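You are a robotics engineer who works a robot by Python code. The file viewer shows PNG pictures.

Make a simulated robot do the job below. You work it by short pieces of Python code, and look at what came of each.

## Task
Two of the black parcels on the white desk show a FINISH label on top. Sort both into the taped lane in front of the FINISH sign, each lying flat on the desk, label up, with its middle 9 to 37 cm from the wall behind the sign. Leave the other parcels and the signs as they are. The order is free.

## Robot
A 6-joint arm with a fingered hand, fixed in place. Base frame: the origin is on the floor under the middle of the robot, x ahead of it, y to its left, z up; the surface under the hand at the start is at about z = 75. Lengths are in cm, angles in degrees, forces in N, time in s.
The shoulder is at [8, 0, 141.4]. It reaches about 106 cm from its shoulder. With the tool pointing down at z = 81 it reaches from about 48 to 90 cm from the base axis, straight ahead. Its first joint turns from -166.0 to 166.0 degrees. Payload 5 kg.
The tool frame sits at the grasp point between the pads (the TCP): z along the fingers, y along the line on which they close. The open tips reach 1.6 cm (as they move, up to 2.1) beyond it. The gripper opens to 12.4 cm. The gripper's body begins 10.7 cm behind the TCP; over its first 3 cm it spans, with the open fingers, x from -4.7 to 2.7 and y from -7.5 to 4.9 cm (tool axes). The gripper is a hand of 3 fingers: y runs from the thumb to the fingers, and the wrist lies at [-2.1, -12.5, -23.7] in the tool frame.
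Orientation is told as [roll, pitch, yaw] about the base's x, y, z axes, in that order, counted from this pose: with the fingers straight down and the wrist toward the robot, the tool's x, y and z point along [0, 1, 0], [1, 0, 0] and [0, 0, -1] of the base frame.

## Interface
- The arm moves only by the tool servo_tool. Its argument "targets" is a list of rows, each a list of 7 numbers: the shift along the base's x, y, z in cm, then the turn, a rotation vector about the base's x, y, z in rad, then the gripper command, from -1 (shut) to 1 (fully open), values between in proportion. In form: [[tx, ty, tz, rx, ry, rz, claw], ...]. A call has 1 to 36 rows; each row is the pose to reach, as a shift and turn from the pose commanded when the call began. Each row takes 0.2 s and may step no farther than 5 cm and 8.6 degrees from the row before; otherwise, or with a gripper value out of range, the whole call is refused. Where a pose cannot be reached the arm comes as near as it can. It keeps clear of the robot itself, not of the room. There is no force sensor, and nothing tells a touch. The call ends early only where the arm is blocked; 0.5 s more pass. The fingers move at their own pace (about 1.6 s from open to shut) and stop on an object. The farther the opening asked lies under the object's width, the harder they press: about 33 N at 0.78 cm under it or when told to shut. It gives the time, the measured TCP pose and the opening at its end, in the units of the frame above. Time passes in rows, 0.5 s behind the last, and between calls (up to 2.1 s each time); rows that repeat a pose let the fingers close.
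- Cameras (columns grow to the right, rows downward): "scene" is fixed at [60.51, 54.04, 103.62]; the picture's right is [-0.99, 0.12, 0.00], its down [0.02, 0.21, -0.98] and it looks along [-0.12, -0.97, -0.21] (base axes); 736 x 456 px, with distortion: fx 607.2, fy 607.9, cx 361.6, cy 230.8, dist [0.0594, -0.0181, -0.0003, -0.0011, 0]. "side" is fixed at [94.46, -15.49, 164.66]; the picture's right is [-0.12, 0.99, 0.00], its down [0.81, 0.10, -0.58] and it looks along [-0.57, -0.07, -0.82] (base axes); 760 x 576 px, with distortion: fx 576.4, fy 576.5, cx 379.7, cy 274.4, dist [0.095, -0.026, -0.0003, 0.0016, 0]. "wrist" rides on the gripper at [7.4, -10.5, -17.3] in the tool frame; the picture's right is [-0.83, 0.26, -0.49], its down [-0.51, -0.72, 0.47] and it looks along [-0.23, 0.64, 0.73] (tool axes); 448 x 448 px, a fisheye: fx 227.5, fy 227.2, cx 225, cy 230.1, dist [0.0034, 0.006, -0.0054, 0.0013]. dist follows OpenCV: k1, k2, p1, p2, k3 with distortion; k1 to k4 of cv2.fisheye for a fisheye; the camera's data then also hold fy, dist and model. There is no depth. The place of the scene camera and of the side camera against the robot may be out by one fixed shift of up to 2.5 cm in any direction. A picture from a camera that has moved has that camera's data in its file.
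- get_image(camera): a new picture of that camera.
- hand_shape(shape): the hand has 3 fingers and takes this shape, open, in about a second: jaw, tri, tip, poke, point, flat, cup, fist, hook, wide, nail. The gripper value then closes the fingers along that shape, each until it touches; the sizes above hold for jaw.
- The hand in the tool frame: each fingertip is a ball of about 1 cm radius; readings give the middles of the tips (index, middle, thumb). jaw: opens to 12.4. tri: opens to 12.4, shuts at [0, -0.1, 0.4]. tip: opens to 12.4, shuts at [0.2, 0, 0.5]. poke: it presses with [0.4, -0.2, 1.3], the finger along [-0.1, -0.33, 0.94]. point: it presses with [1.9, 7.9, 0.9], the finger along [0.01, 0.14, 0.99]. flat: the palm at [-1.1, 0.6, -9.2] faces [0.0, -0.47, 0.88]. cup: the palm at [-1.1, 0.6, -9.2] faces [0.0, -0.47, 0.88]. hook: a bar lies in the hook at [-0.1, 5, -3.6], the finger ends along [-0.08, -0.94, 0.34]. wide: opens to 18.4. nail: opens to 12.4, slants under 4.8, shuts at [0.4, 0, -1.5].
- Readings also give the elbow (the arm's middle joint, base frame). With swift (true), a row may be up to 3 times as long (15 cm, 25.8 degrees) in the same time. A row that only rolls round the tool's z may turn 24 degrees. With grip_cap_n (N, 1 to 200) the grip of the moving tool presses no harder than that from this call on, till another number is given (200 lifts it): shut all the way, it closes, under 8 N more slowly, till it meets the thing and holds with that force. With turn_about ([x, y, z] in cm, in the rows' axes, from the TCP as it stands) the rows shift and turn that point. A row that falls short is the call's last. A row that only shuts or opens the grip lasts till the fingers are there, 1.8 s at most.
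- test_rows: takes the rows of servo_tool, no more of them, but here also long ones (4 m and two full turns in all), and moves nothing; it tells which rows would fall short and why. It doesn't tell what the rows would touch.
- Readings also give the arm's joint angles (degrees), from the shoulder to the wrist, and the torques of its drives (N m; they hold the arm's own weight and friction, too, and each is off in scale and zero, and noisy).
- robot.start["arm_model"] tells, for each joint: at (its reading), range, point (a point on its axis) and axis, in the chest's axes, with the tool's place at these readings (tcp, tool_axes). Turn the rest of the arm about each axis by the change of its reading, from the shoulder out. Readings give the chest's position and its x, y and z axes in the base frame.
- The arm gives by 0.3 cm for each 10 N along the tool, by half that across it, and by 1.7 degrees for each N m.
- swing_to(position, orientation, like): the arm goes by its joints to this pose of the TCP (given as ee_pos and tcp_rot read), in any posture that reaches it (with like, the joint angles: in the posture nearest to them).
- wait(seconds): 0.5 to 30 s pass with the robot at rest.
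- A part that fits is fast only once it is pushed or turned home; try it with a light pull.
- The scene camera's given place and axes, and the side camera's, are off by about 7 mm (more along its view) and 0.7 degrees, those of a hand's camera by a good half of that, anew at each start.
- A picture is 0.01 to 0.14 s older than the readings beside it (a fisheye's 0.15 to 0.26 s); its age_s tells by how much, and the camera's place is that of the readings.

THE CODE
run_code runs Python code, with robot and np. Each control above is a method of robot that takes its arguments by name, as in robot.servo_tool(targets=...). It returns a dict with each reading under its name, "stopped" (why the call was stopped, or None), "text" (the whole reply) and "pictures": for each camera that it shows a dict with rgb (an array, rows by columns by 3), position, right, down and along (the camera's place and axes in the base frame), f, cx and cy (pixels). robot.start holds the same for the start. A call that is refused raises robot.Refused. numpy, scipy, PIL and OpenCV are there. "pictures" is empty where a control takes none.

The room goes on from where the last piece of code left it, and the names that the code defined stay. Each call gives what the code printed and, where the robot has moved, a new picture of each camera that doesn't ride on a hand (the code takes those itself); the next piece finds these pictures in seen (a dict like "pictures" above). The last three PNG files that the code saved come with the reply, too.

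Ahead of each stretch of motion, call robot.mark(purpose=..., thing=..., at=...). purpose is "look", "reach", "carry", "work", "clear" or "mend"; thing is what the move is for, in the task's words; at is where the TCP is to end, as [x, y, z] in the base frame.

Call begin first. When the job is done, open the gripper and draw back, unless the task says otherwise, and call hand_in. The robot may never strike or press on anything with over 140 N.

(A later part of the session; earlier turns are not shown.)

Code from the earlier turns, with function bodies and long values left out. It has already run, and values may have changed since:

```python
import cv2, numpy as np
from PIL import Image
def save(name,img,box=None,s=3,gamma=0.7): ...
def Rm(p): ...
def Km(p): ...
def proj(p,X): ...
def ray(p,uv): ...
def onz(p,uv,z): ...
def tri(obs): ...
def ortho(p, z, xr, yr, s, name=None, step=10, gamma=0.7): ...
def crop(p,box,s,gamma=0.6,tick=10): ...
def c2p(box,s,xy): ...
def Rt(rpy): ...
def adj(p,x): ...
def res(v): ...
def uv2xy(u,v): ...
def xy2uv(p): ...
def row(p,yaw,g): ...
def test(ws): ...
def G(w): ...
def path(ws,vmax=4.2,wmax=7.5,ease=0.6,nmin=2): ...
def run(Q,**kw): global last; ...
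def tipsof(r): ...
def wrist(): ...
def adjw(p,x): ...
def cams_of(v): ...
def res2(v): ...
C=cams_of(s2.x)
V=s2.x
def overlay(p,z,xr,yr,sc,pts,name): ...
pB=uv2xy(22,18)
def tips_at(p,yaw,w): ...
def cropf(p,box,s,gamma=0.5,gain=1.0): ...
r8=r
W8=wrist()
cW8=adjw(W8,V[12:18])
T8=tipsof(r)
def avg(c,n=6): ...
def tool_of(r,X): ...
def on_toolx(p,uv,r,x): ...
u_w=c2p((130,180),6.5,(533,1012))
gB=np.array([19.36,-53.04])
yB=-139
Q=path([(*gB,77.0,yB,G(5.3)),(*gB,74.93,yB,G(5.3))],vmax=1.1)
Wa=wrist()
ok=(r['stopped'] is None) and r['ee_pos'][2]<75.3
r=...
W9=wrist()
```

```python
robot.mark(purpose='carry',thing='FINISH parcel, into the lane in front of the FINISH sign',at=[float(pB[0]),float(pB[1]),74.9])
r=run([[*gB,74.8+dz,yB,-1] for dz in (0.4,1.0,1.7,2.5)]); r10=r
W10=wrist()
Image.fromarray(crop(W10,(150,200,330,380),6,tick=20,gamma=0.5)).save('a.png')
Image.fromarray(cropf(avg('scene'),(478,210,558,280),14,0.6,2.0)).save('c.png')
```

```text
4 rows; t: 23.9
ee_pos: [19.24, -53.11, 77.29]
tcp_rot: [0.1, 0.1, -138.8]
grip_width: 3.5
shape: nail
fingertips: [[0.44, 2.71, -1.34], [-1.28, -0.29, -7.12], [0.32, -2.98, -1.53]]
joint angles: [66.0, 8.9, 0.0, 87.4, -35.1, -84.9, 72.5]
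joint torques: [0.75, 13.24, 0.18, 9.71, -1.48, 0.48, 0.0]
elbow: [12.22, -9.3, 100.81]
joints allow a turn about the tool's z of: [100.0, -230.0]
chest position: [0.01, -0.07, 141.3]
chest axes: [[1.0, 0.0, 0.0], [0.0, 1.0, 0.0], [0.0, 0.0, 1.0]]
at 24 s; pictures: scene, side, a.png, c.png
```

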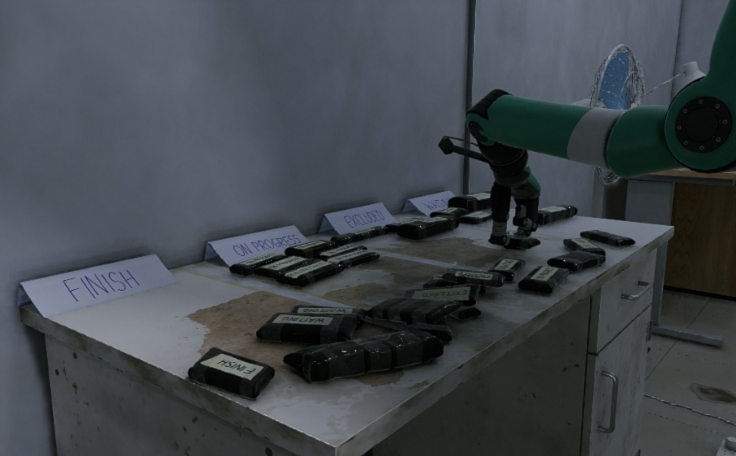

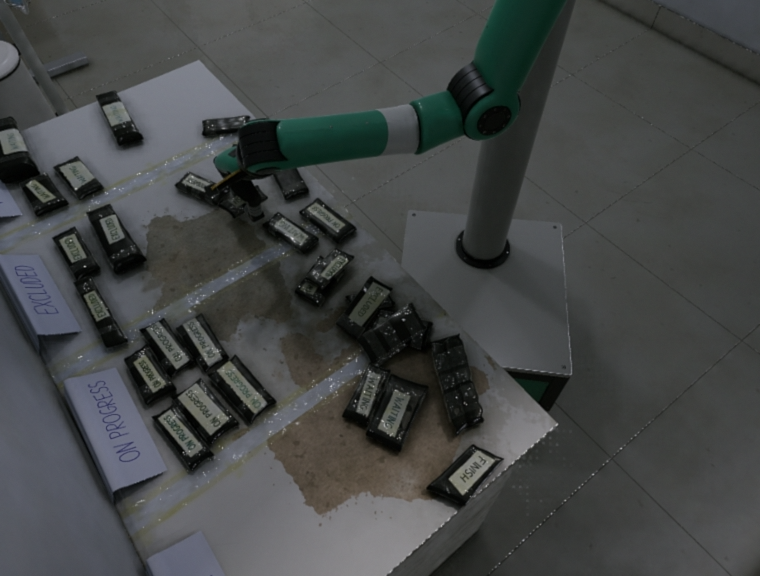

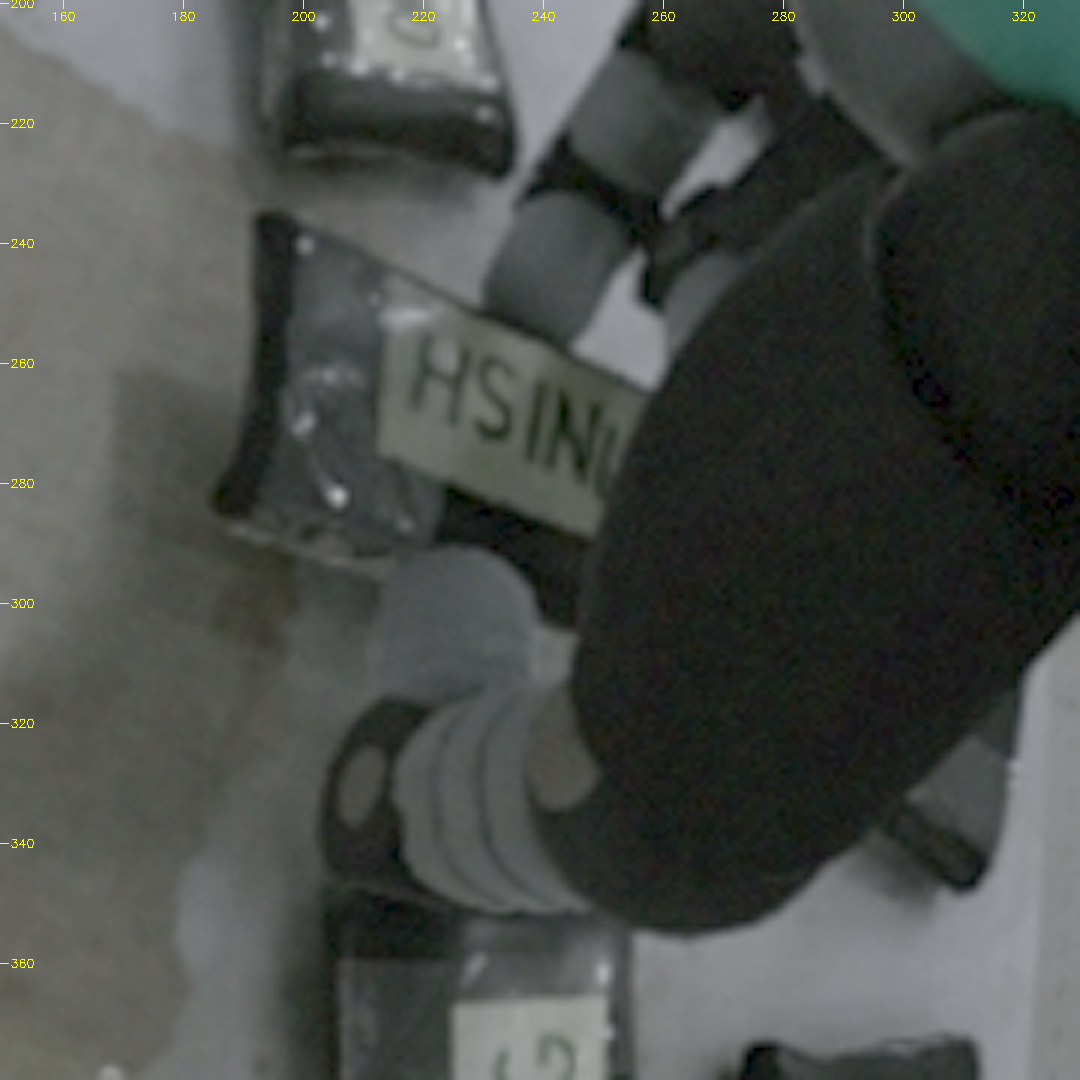

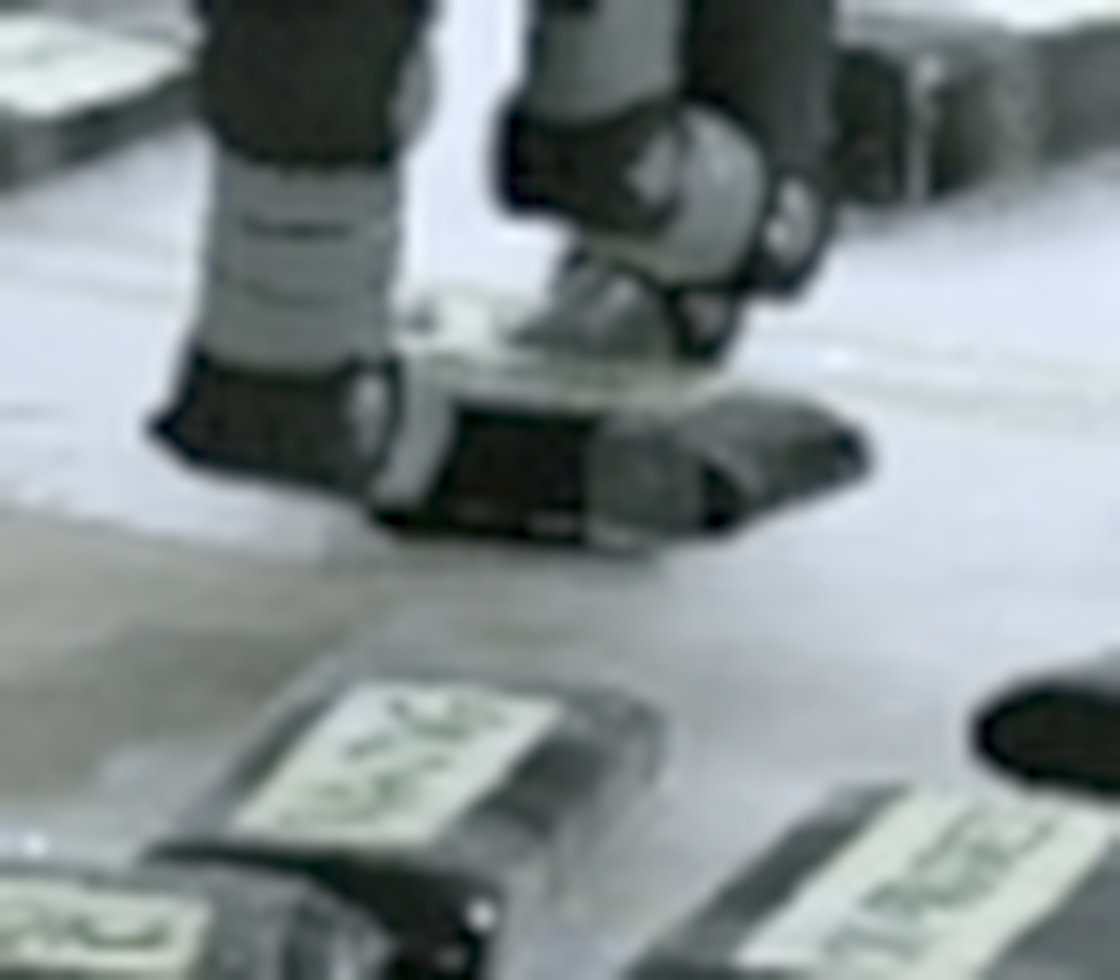

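```python
pB=uv2xy(18,18); print(pB)
Q=path([(21.5,-52.8,79.6,-136,-1),(31,-49.5,80.5,-120,-1),(46,-40.5,80.5,-94,-1),(62,-34.0,80.3,-66,-1),(pB[0]-1.2,pB[1],78.6,-53,-1)],vmax=3.0,wmax=6,ease=0.55)
Q=np.vstack([Q,[[pB[0]-0.2,pB[1],77.2,-52,-1],[*pB,76.1,-52,-1],[*pB,75.3,-52,-1],[*pB,74.83,-52,-1]]])
print(len(Q)); 
t=robot.test_rows(targets=[row(q[:3],q[3],q[4]) for q in Q])['text']; print(t)
if t.startswith('every row'):
    robot.mark(purpose='carry',thing='FINISH parcel, into the lane in front of the FINISH sign',at=[float(pB[0]),float(pB[1]),74.83])
    r=run(Q); r11=r
    W11=wrist()
    Image.fromarray(crop(W11,(110,160,350,400),4.5,tick=20,gamma=0.6)).save('a.png')
    Image.fromarray(cropf(avg('scene'),(130,230,290,340),8,0.6,1.6)).save('c.png')
```

```text
[ 73.0444 -34.5   ]
27
every row is in reach
fingertips at the last pose, as now bent (base frame): [[75.0, -36.4, 76.2], [71.8, -35.1, 81.9], [71.4, -32.0, 76.4]]
27 rows; t: 29.8
ee_pos: [73.04, -34.46, 74.75]
tcp_rot: [0.1, 0.0, -52.1]
grip_width: 3.48
shape: nail
fingertips: [[0.44, 2.71, -1.34], [-1.28, -0.29, -7.12], [0.36, -2.86, -1.57]]
joint angles: [25.0, 32.9, 0.0, 47.4, -21.5, -48.5, 36.9]
joint torques: [0.85, 19.93, 0.24, 10.21, -0.57, 1.01, 0.06]
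elbow: [31.35, -11.01, 108.87]
joints allow a turn about the tool's z of: [30.0, -60.0]
chest position: [0.01, -0.07, 141.3]
chest axes: [[1.0, 0.0, 0.0], [0.0, 1.0, 0.0], [0.0, 0.0, 1.0]]
at 30 s; pictures: scene, side, a.png, c.png
```

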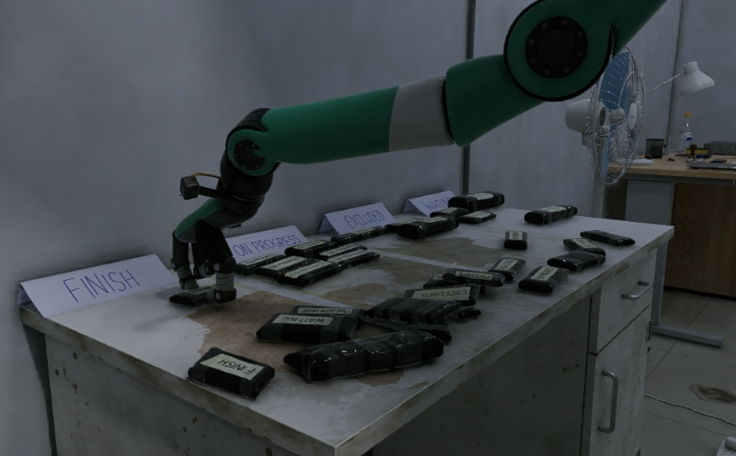

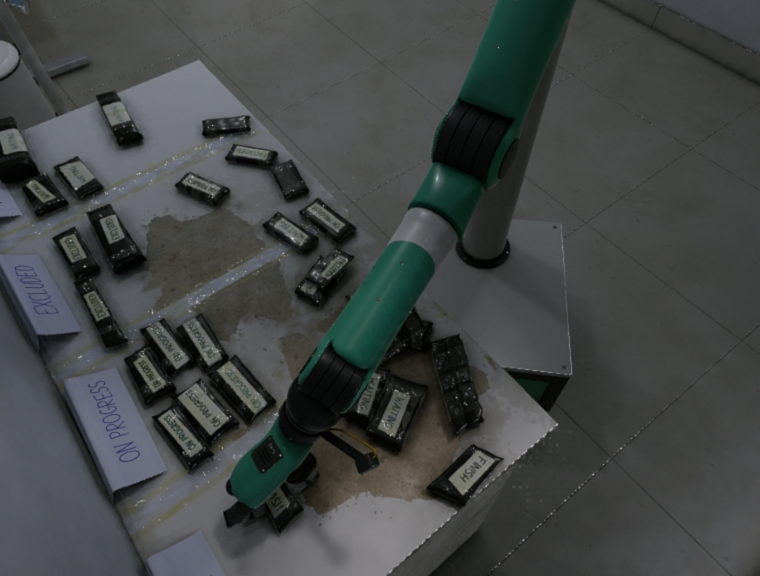

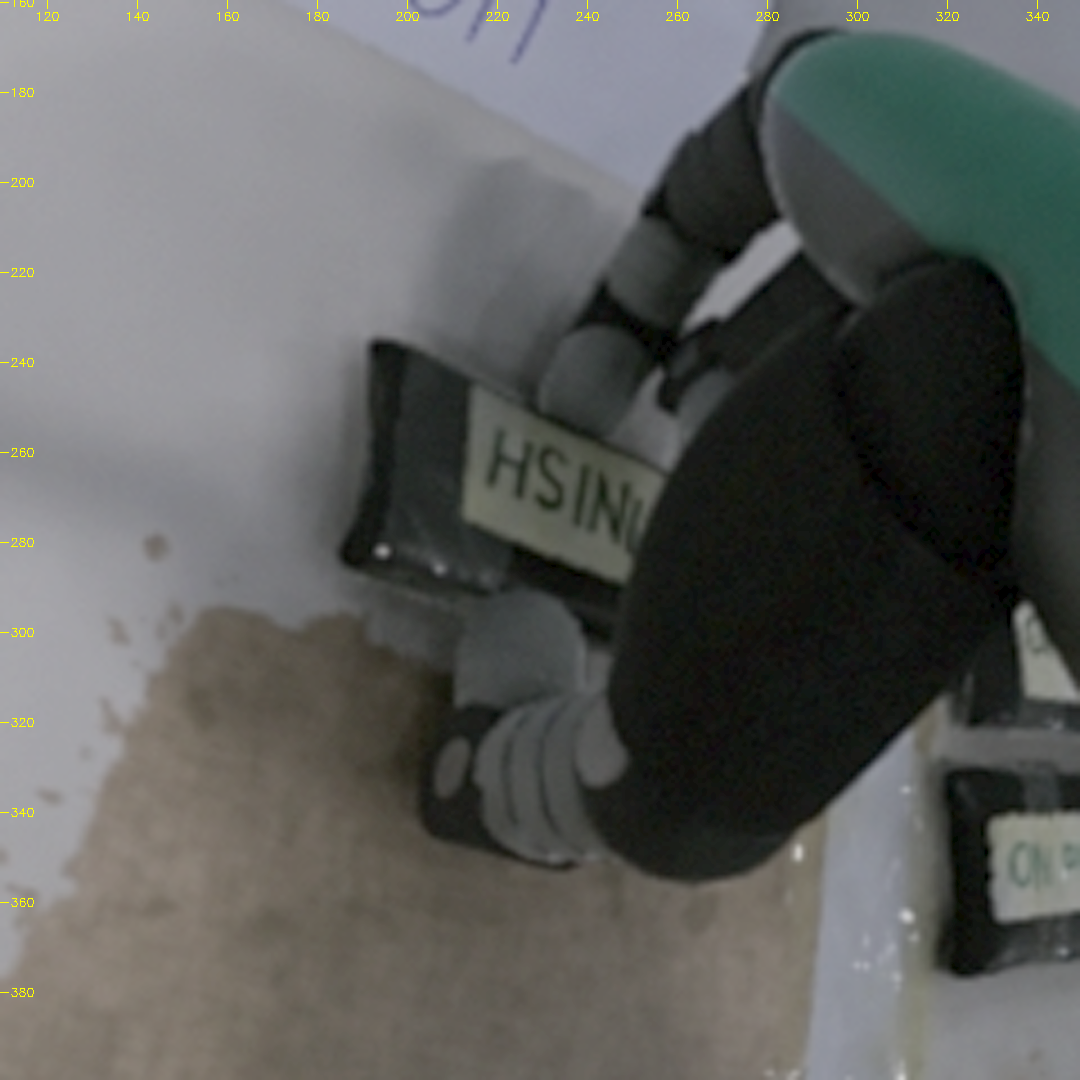

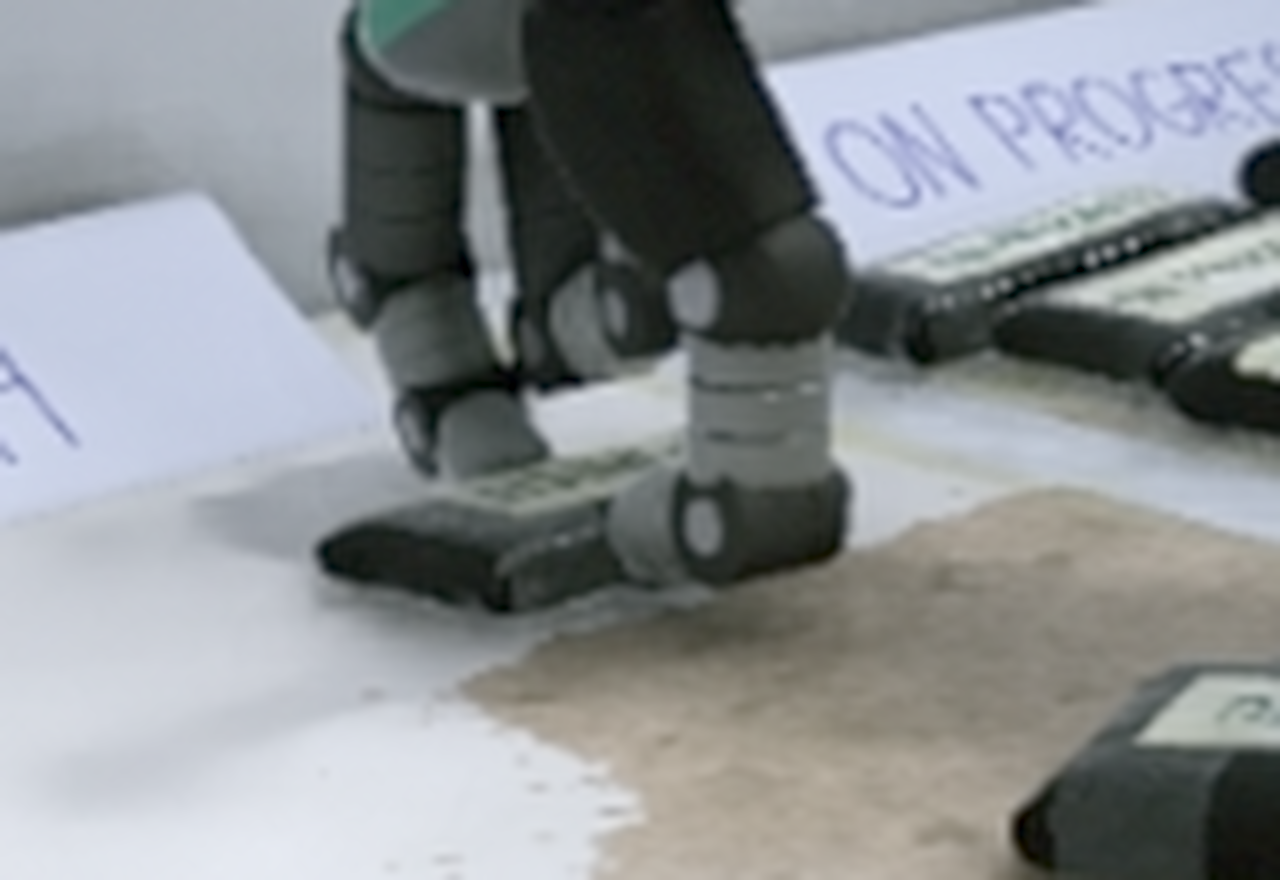

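```python
robot.mark(purpose='clear',thing='FINISH parcel in the lane',at=[float(pB[0]),float(pB[1]),78.0])
gA=np.array([66.8,-6.8]); yA=51
g=G(5.8)
Q0=np.array([[*pB,74.95,-52,g],[*pB,75.2,-52,g],[*pB,75.3,-52,g],[*pB,76.3,-52,g],[*pB,77.9,-52,g]])
r=run(Q0)
robot.mark(purpose='reach',thing='FINISH parcel at the edge of the desk',at=[float(gA[0]),float(gA[1]),75.0])
Q=path([(72.3,-31.5,80.5,-40,g),(67.2,-9.0,80.5,44,g),(*gA,78.6,yA,g)],ease=0.3,wmax=7.6)
t=robot.test_rows(targets=[row(q[:3],q[3],q[4]) for q in Q]+[row((*gA,74.7),yA,g)])['text']; print(t)
if t.startswith('every row'):
    r=run(Q); r12=r
    W12=wrist(); cW12=adjw(W12,V[12:18]); T12=tipsof(r); print(T12)
    Image.fromarray(crop(W12,(110,160,350,400),4.5,tick=20,gamma=0.6)).save('a.png')
    overlay(cW12,75.85,(56,76),(-18,4),50,T12[[0,2]],'b.png')
    im=cropf(avg('scene'),(150,300,310,420),8,0.6,1.6)
    for u in proj(C['scene'],T12[[0,2]]): cv2.circle(im,(int((u[0]-150+.5)*8),int((u[1]-300+.5)*8)),int(8*607/66),(255,0,0),1)
    Image.fromarray(im).save('c.png')
```

```text
5 rows; t: 31.2
ee_pos: [72.94, -34.43, 78.01]
tcp_rot: [0.1, 0.0, -52.1]
grip_width: 5.79
shape: nail
fingertips: [[0.26, 3.83, -0.64], [-1.33, -0.42, -5.82], [0.11, -3.96, -0.8]]
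joint angles: [25.1, 31.2, 0.0, 55.2, -19.7, -54.2, 34.0]
joint torques: [0.73, 20.28, 0.14, 10.12, -0.54, 1.14, 0.07]
elbow: [30.4, -10.5, 107.9]
joints allow a turn about the tool's z of: [40.0, -70.0]
chest position: [0.02, -0.08, 141.3]
chest axes: [[1.0, 0.0, 0.0], [0.0, 1.0, 0.0001], [0.0, -0.0001, 1.0]]
every row is in reach
fingertips at the last pose, as now bent (base frame): [[69.1, -3.7, 75.4], [67.5, -8.0, 80.5], [64.2, -9.9, 75.5]]
15 rows; t: 34.7
ee_pos: [66.82, -6.75, 78.57]
tcp_rot: [-0.3, 0.0, 51.3]
grip_width: 5.77
shape: nail
fingertips: [[0.26, 3.83, -0.64], [-1.29, -0.4, -5.74], [0.11, -3.96, -0.8]]
joint angles: [18.6, 20.8, 0.0, 72.8, 34.7, -80.8, -71.7]
joint torques: [1.24, 16.36, 0.16, 9.44, 1.77, 0.39, 0.04]
elbow: [25.27, -6.11, 103.94]
joints allow a turn about the tool's z of: [200.0, -60.0]
chest position: [0.01, -0.07, 141.3]
chest axes: [[1.0, 0.0, 0.0], [0.0, 1.0, 0.0], [0.0, 0.0, 1.0]]
[[69.00915501 -3.59629548 79.20862988]
 [67.55318897 -7.84993282 84.31667571]
 [64.25492387 -9.76910967 79.36941308]]
at 35 s; pictures: scene, side, a.png, b.png, c.png
```

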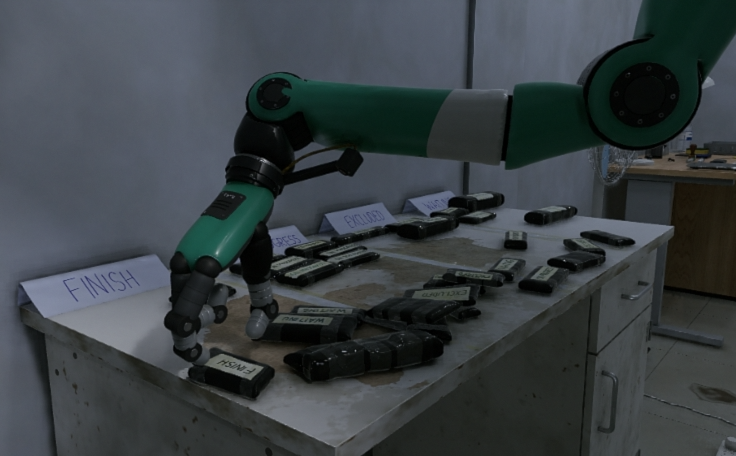

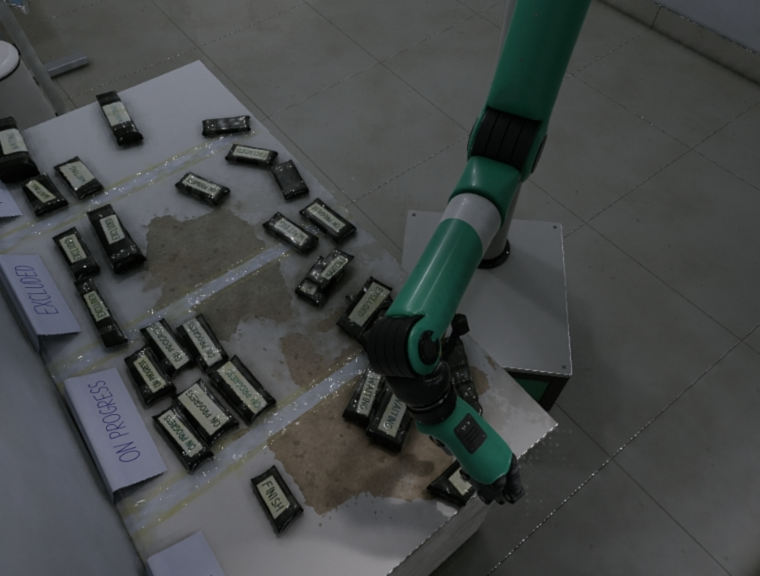

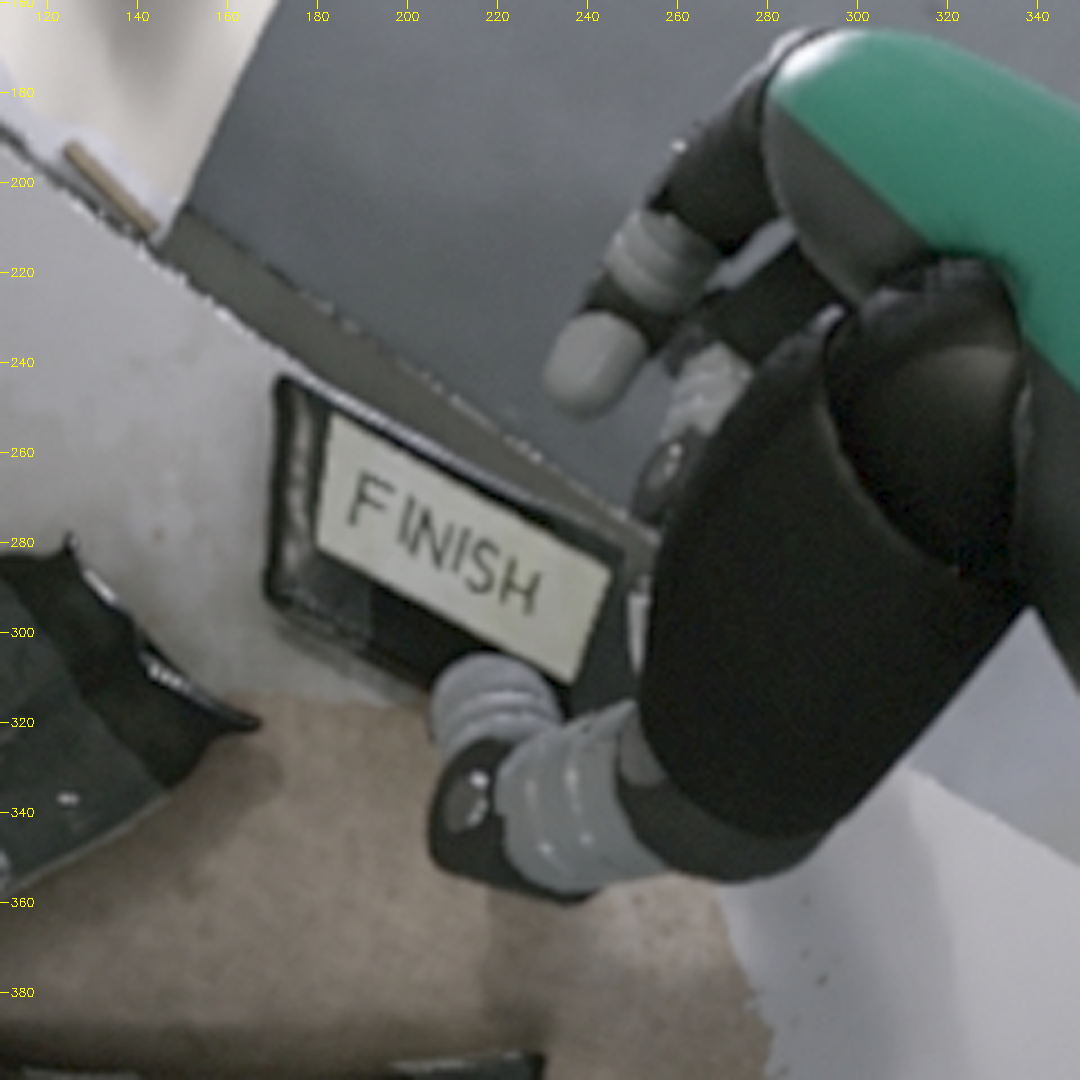

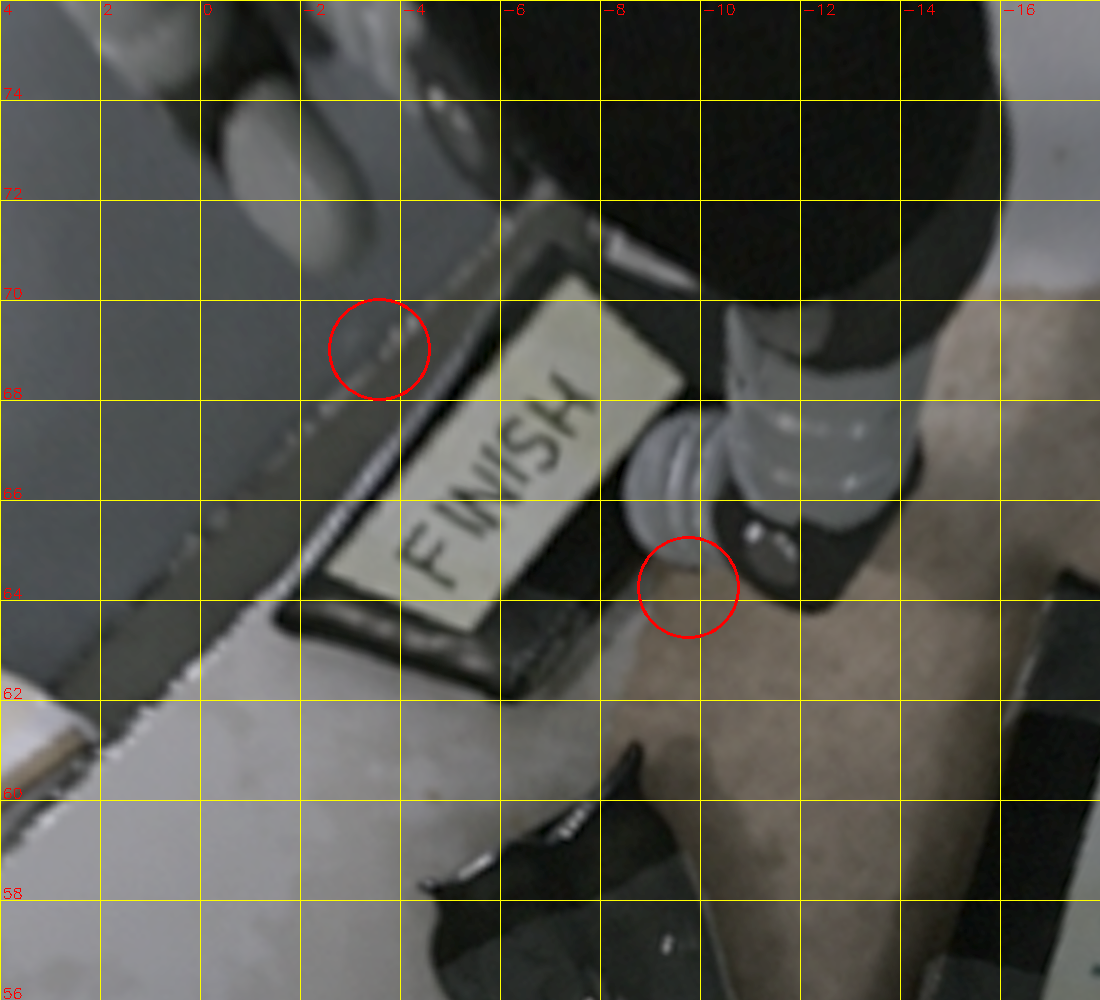

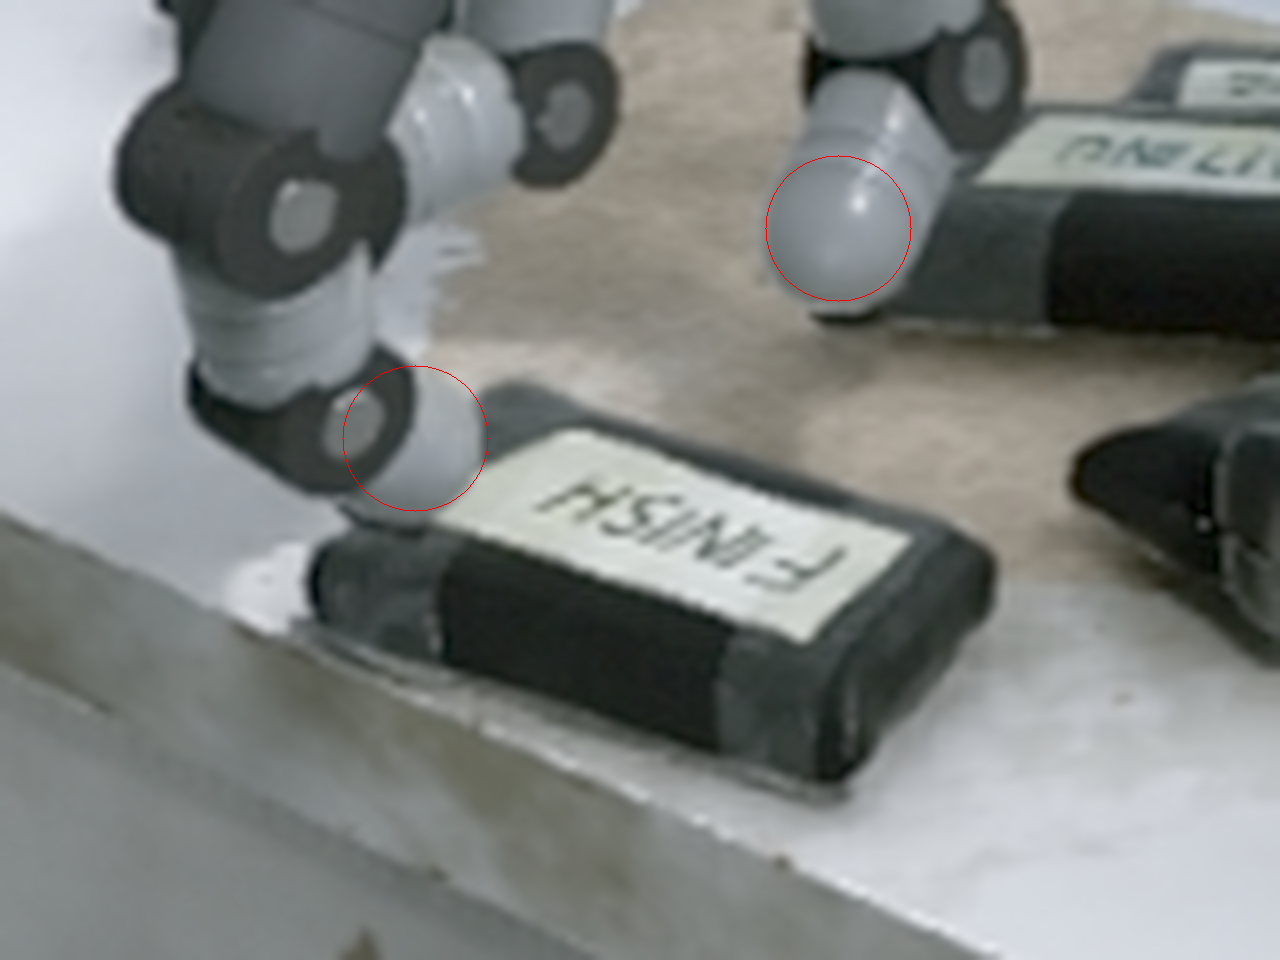

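```python
gA=np.array([66.84,-7.18]); g=G(5.35)
Q=path([(*gA,77.4,yA,g),(*gA,75.08,yA,g)],vmax=1.0); Q[:,4]=g
r=run(Q); print(tipsof(r))
Image.fromarray(cropf(avg('scene',3),(160,310,310,420),8,0.6,1.6)).save('a.png')
ok=(r['stopped'] is None) and r['ee_pos'][2]<75.3
if ok:
    r=run([[*gA,74.9,yA,-1]]+[[*gA,74.8,yA,-1]]*3,grip_cap_n=7)
r13=r; print(tipsof(r))
W13=wrist()
Image.fromarray(crop(W13,(150,200,330,380),6,tick=20,gamma=0.6)).save('b.png')
Image.fromarray(cropf(avg('scene',3),(160,310,310,420),8,0.6,1.6)).save('c.png')
```

```text
4 rows; t: 35.8
ee_pos: [66.73, -7.42, 74.99]
tcp_rot: [-0.2, 0.0, 51.0]
grip_width: 5.41
shape: nail
fingertips: [[0.18, 3.67, -1.01], [-1.38, -0.39, -5.56], [0.2, -3.69, -1.23]]
joint angles: [19.1, 21.8, 0.0, 65.9, 35.5, -76.3, -75.4]
joint torques: [0.35, 16.34, 0.5, 9.72, 1.58, 0.33, 0.01]
elbow: [25.96, -6.15, 104.4]
joints allow a turn about the tool's z of: [180.0, -50.0]
chest position: [0.01, -0.07, 141.3]
chest axes: [[1.0, 0.0, 0.0], [0.0, 1.0, 0.0], [0.0, 0.0, 1.0]]
[[ 68.89698054  -4.45237864  75.99936553]
 [ 67.54193707  -8.57932991  80.55478323]
 [ 64.24904283 -10.1591033   76.21929438]]
4 rows; t: 37.0
ee_pos: [66.84, -7.28, 74.67]
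tcp_rot: [-0.2, 0.0, 51.1]
grip_width: 4.79
shape: nail
fingertips: [[0.28, 3.21, -1.41], [-1.32, -0.48, -6.4], [0.28, -3.42, -1.36]]
joint angles: [19.1, 21.8, 0.0, 65.4, 35.6, -75.8, -75.7]
joint torques: [0.64, 16.11, -0.01, 8.74, 1.58, 0.18, 0.02]
elbow: [26.22, -6.43, 104.44]
joints allow a turn about the tool's z of: [180.0, -50.0]
chest position: [0.01, -0.07, 141.3]
chest axes: [[1.0, 0.0, 0.0], [0.0, 1.0, 0.0], [0.0, 0.0, 1.0]]
[[68.63402429 -4.60292019 76.07901403]
 [67.54846635 -8.4684341  81.07456867]
 [64.47076505 -9.76278186 76.02901433]]
at 37 s; pictures: scene, side, a.png, b.png, c.png
```

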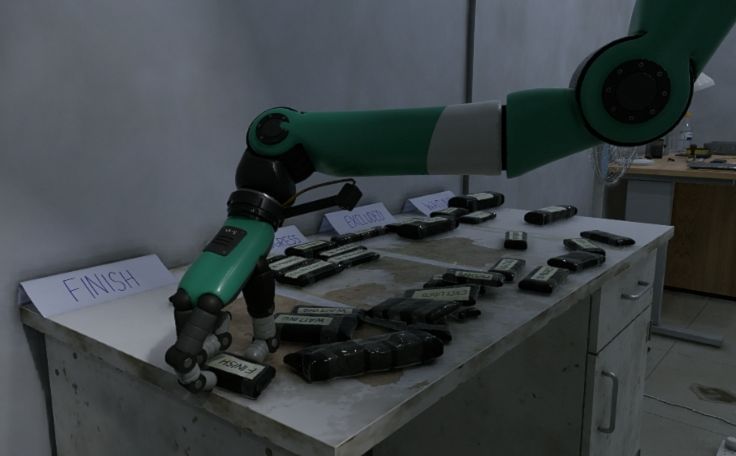

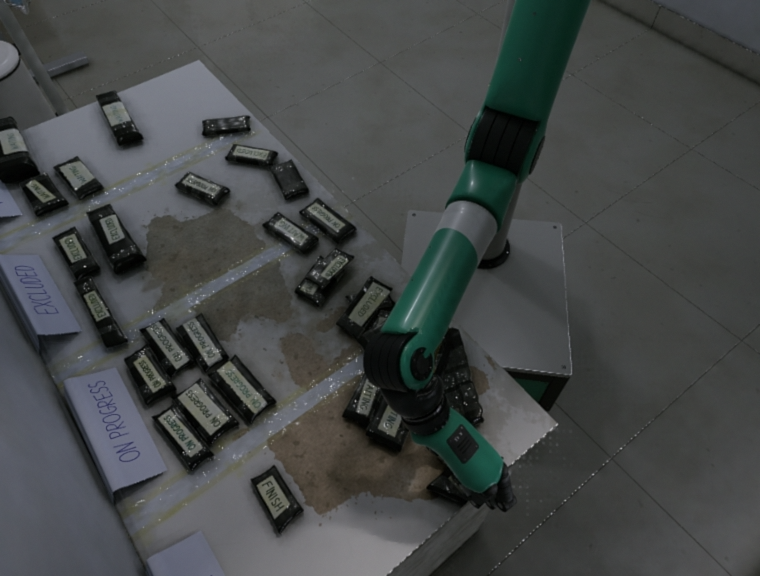

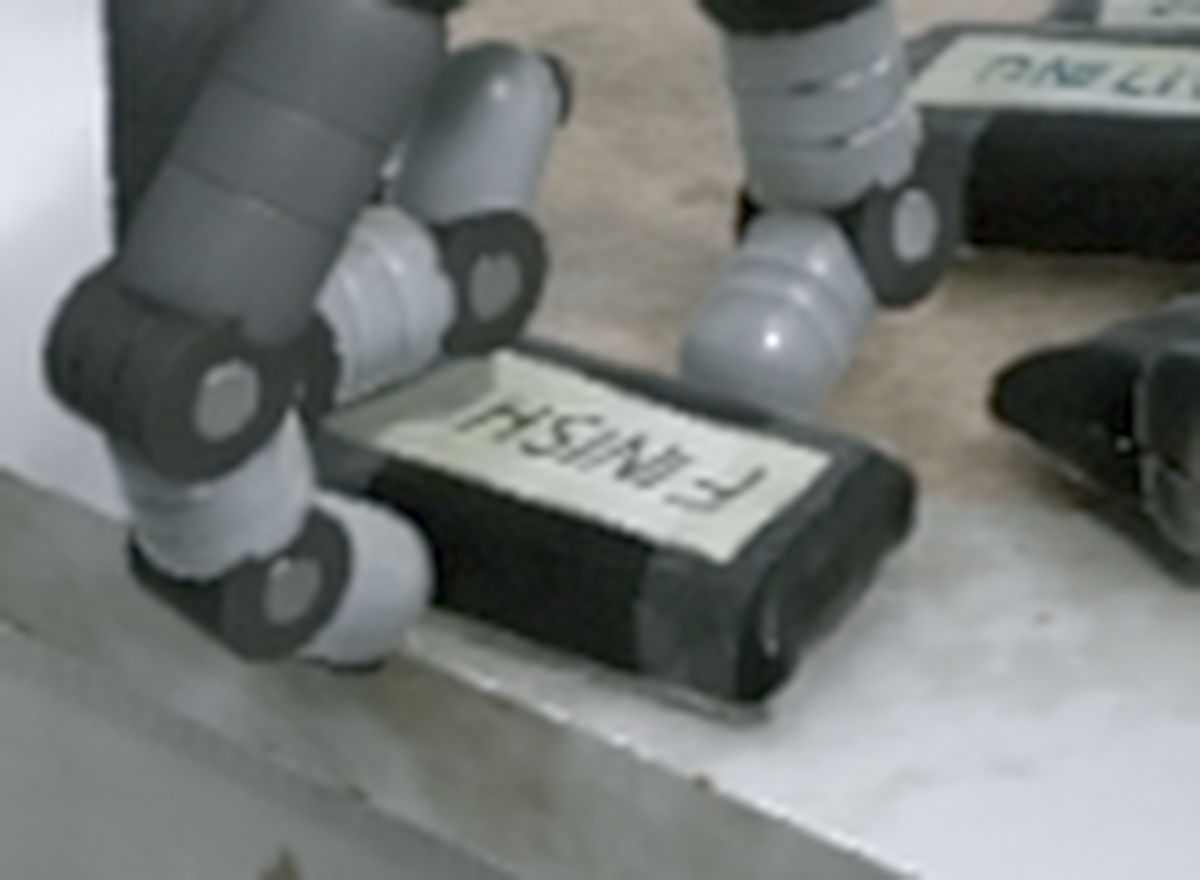

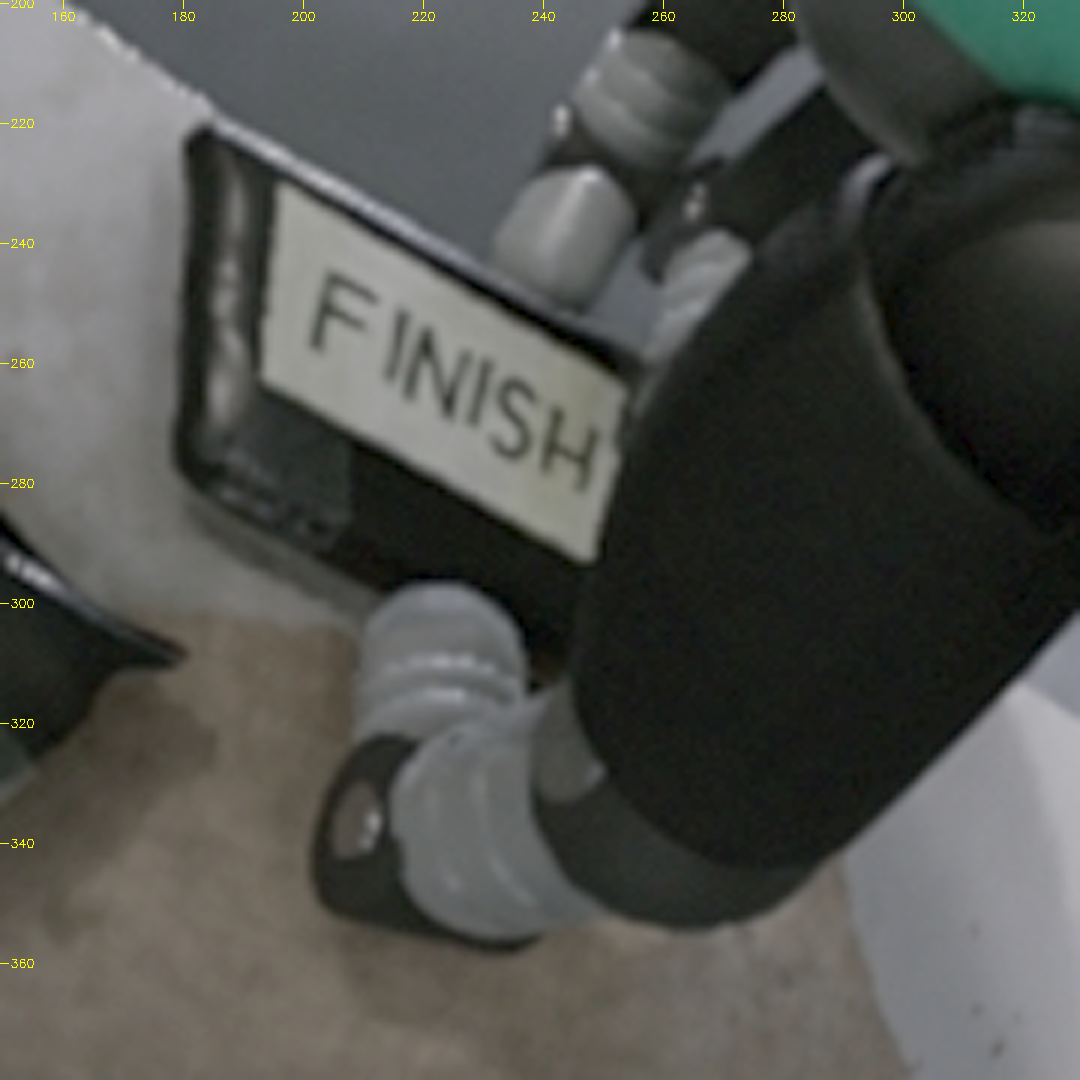

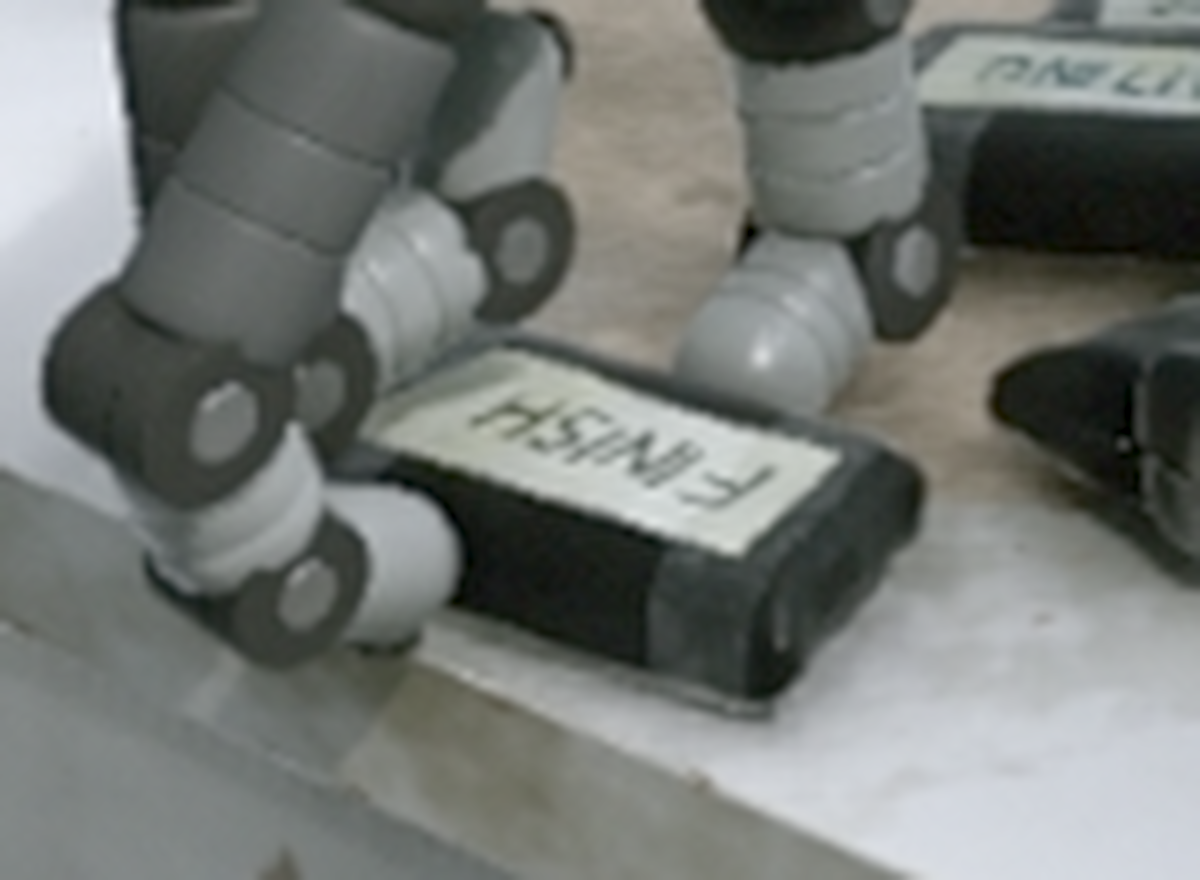

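```python
pA=uv2xy(26.5,8.3); print(pA)
robot.mark(purpose='carry',thing='second FINISH parcel, into the lane in front of the FINISH sign',at=[float(pA[0]),float(pA[1]),74.8])
d=(pA-gA)/np.linalg.norm(pA-gA)
r=run([[*(gA+d*s_),74.8+dz,yA,-1] for s_,dz in ((0,0.45),(0,1.05),(0.4,1.75),(1.2,2.5))]); r14=r
W14=wrist()
Image.fromarray(crop(W14,(150,200,330,380),6,tick=20,gamma=0.6)).save('b.png')
Image.fromarray(cropf(avg('scene',3),(150,295,300,405),8,0.6,1.6)).save('c.png')
```

```text
[ 73.89292 -21.63078]
4 rows; t: 38.3
ee_pos: [67.35, -8.38, 77.36]
tcp_rot: [-0.2, -0.1, 51.1]
grip_width: 4.79
shape: nail
fingertips: [[0.28, 3.21, -1.41], [-1.3, -0.16, -7.09], [0.28, -3.42, -1.36]]
joint angles: [20.0, 22.6, 0.0, 68.2, 35.3, -79.2, -74.3]
joint torques: [0.84, 16.65, 0.16, 9.16, 1.63, 0.16, 0.08]
elbow: [26.25, -6.55, 104.75]
joints allow a turn about the tool's z of: [190.0, -50.0]
chest position: [0.02, -0.07, 141.3]
chest axes: [[1.0, 0.0, -0.0001], [0.0, 1.0, 0.0], [0.0001, 0.0, 1.0]]
at 38 s; pictures: scene, side, b.png, c.png
```

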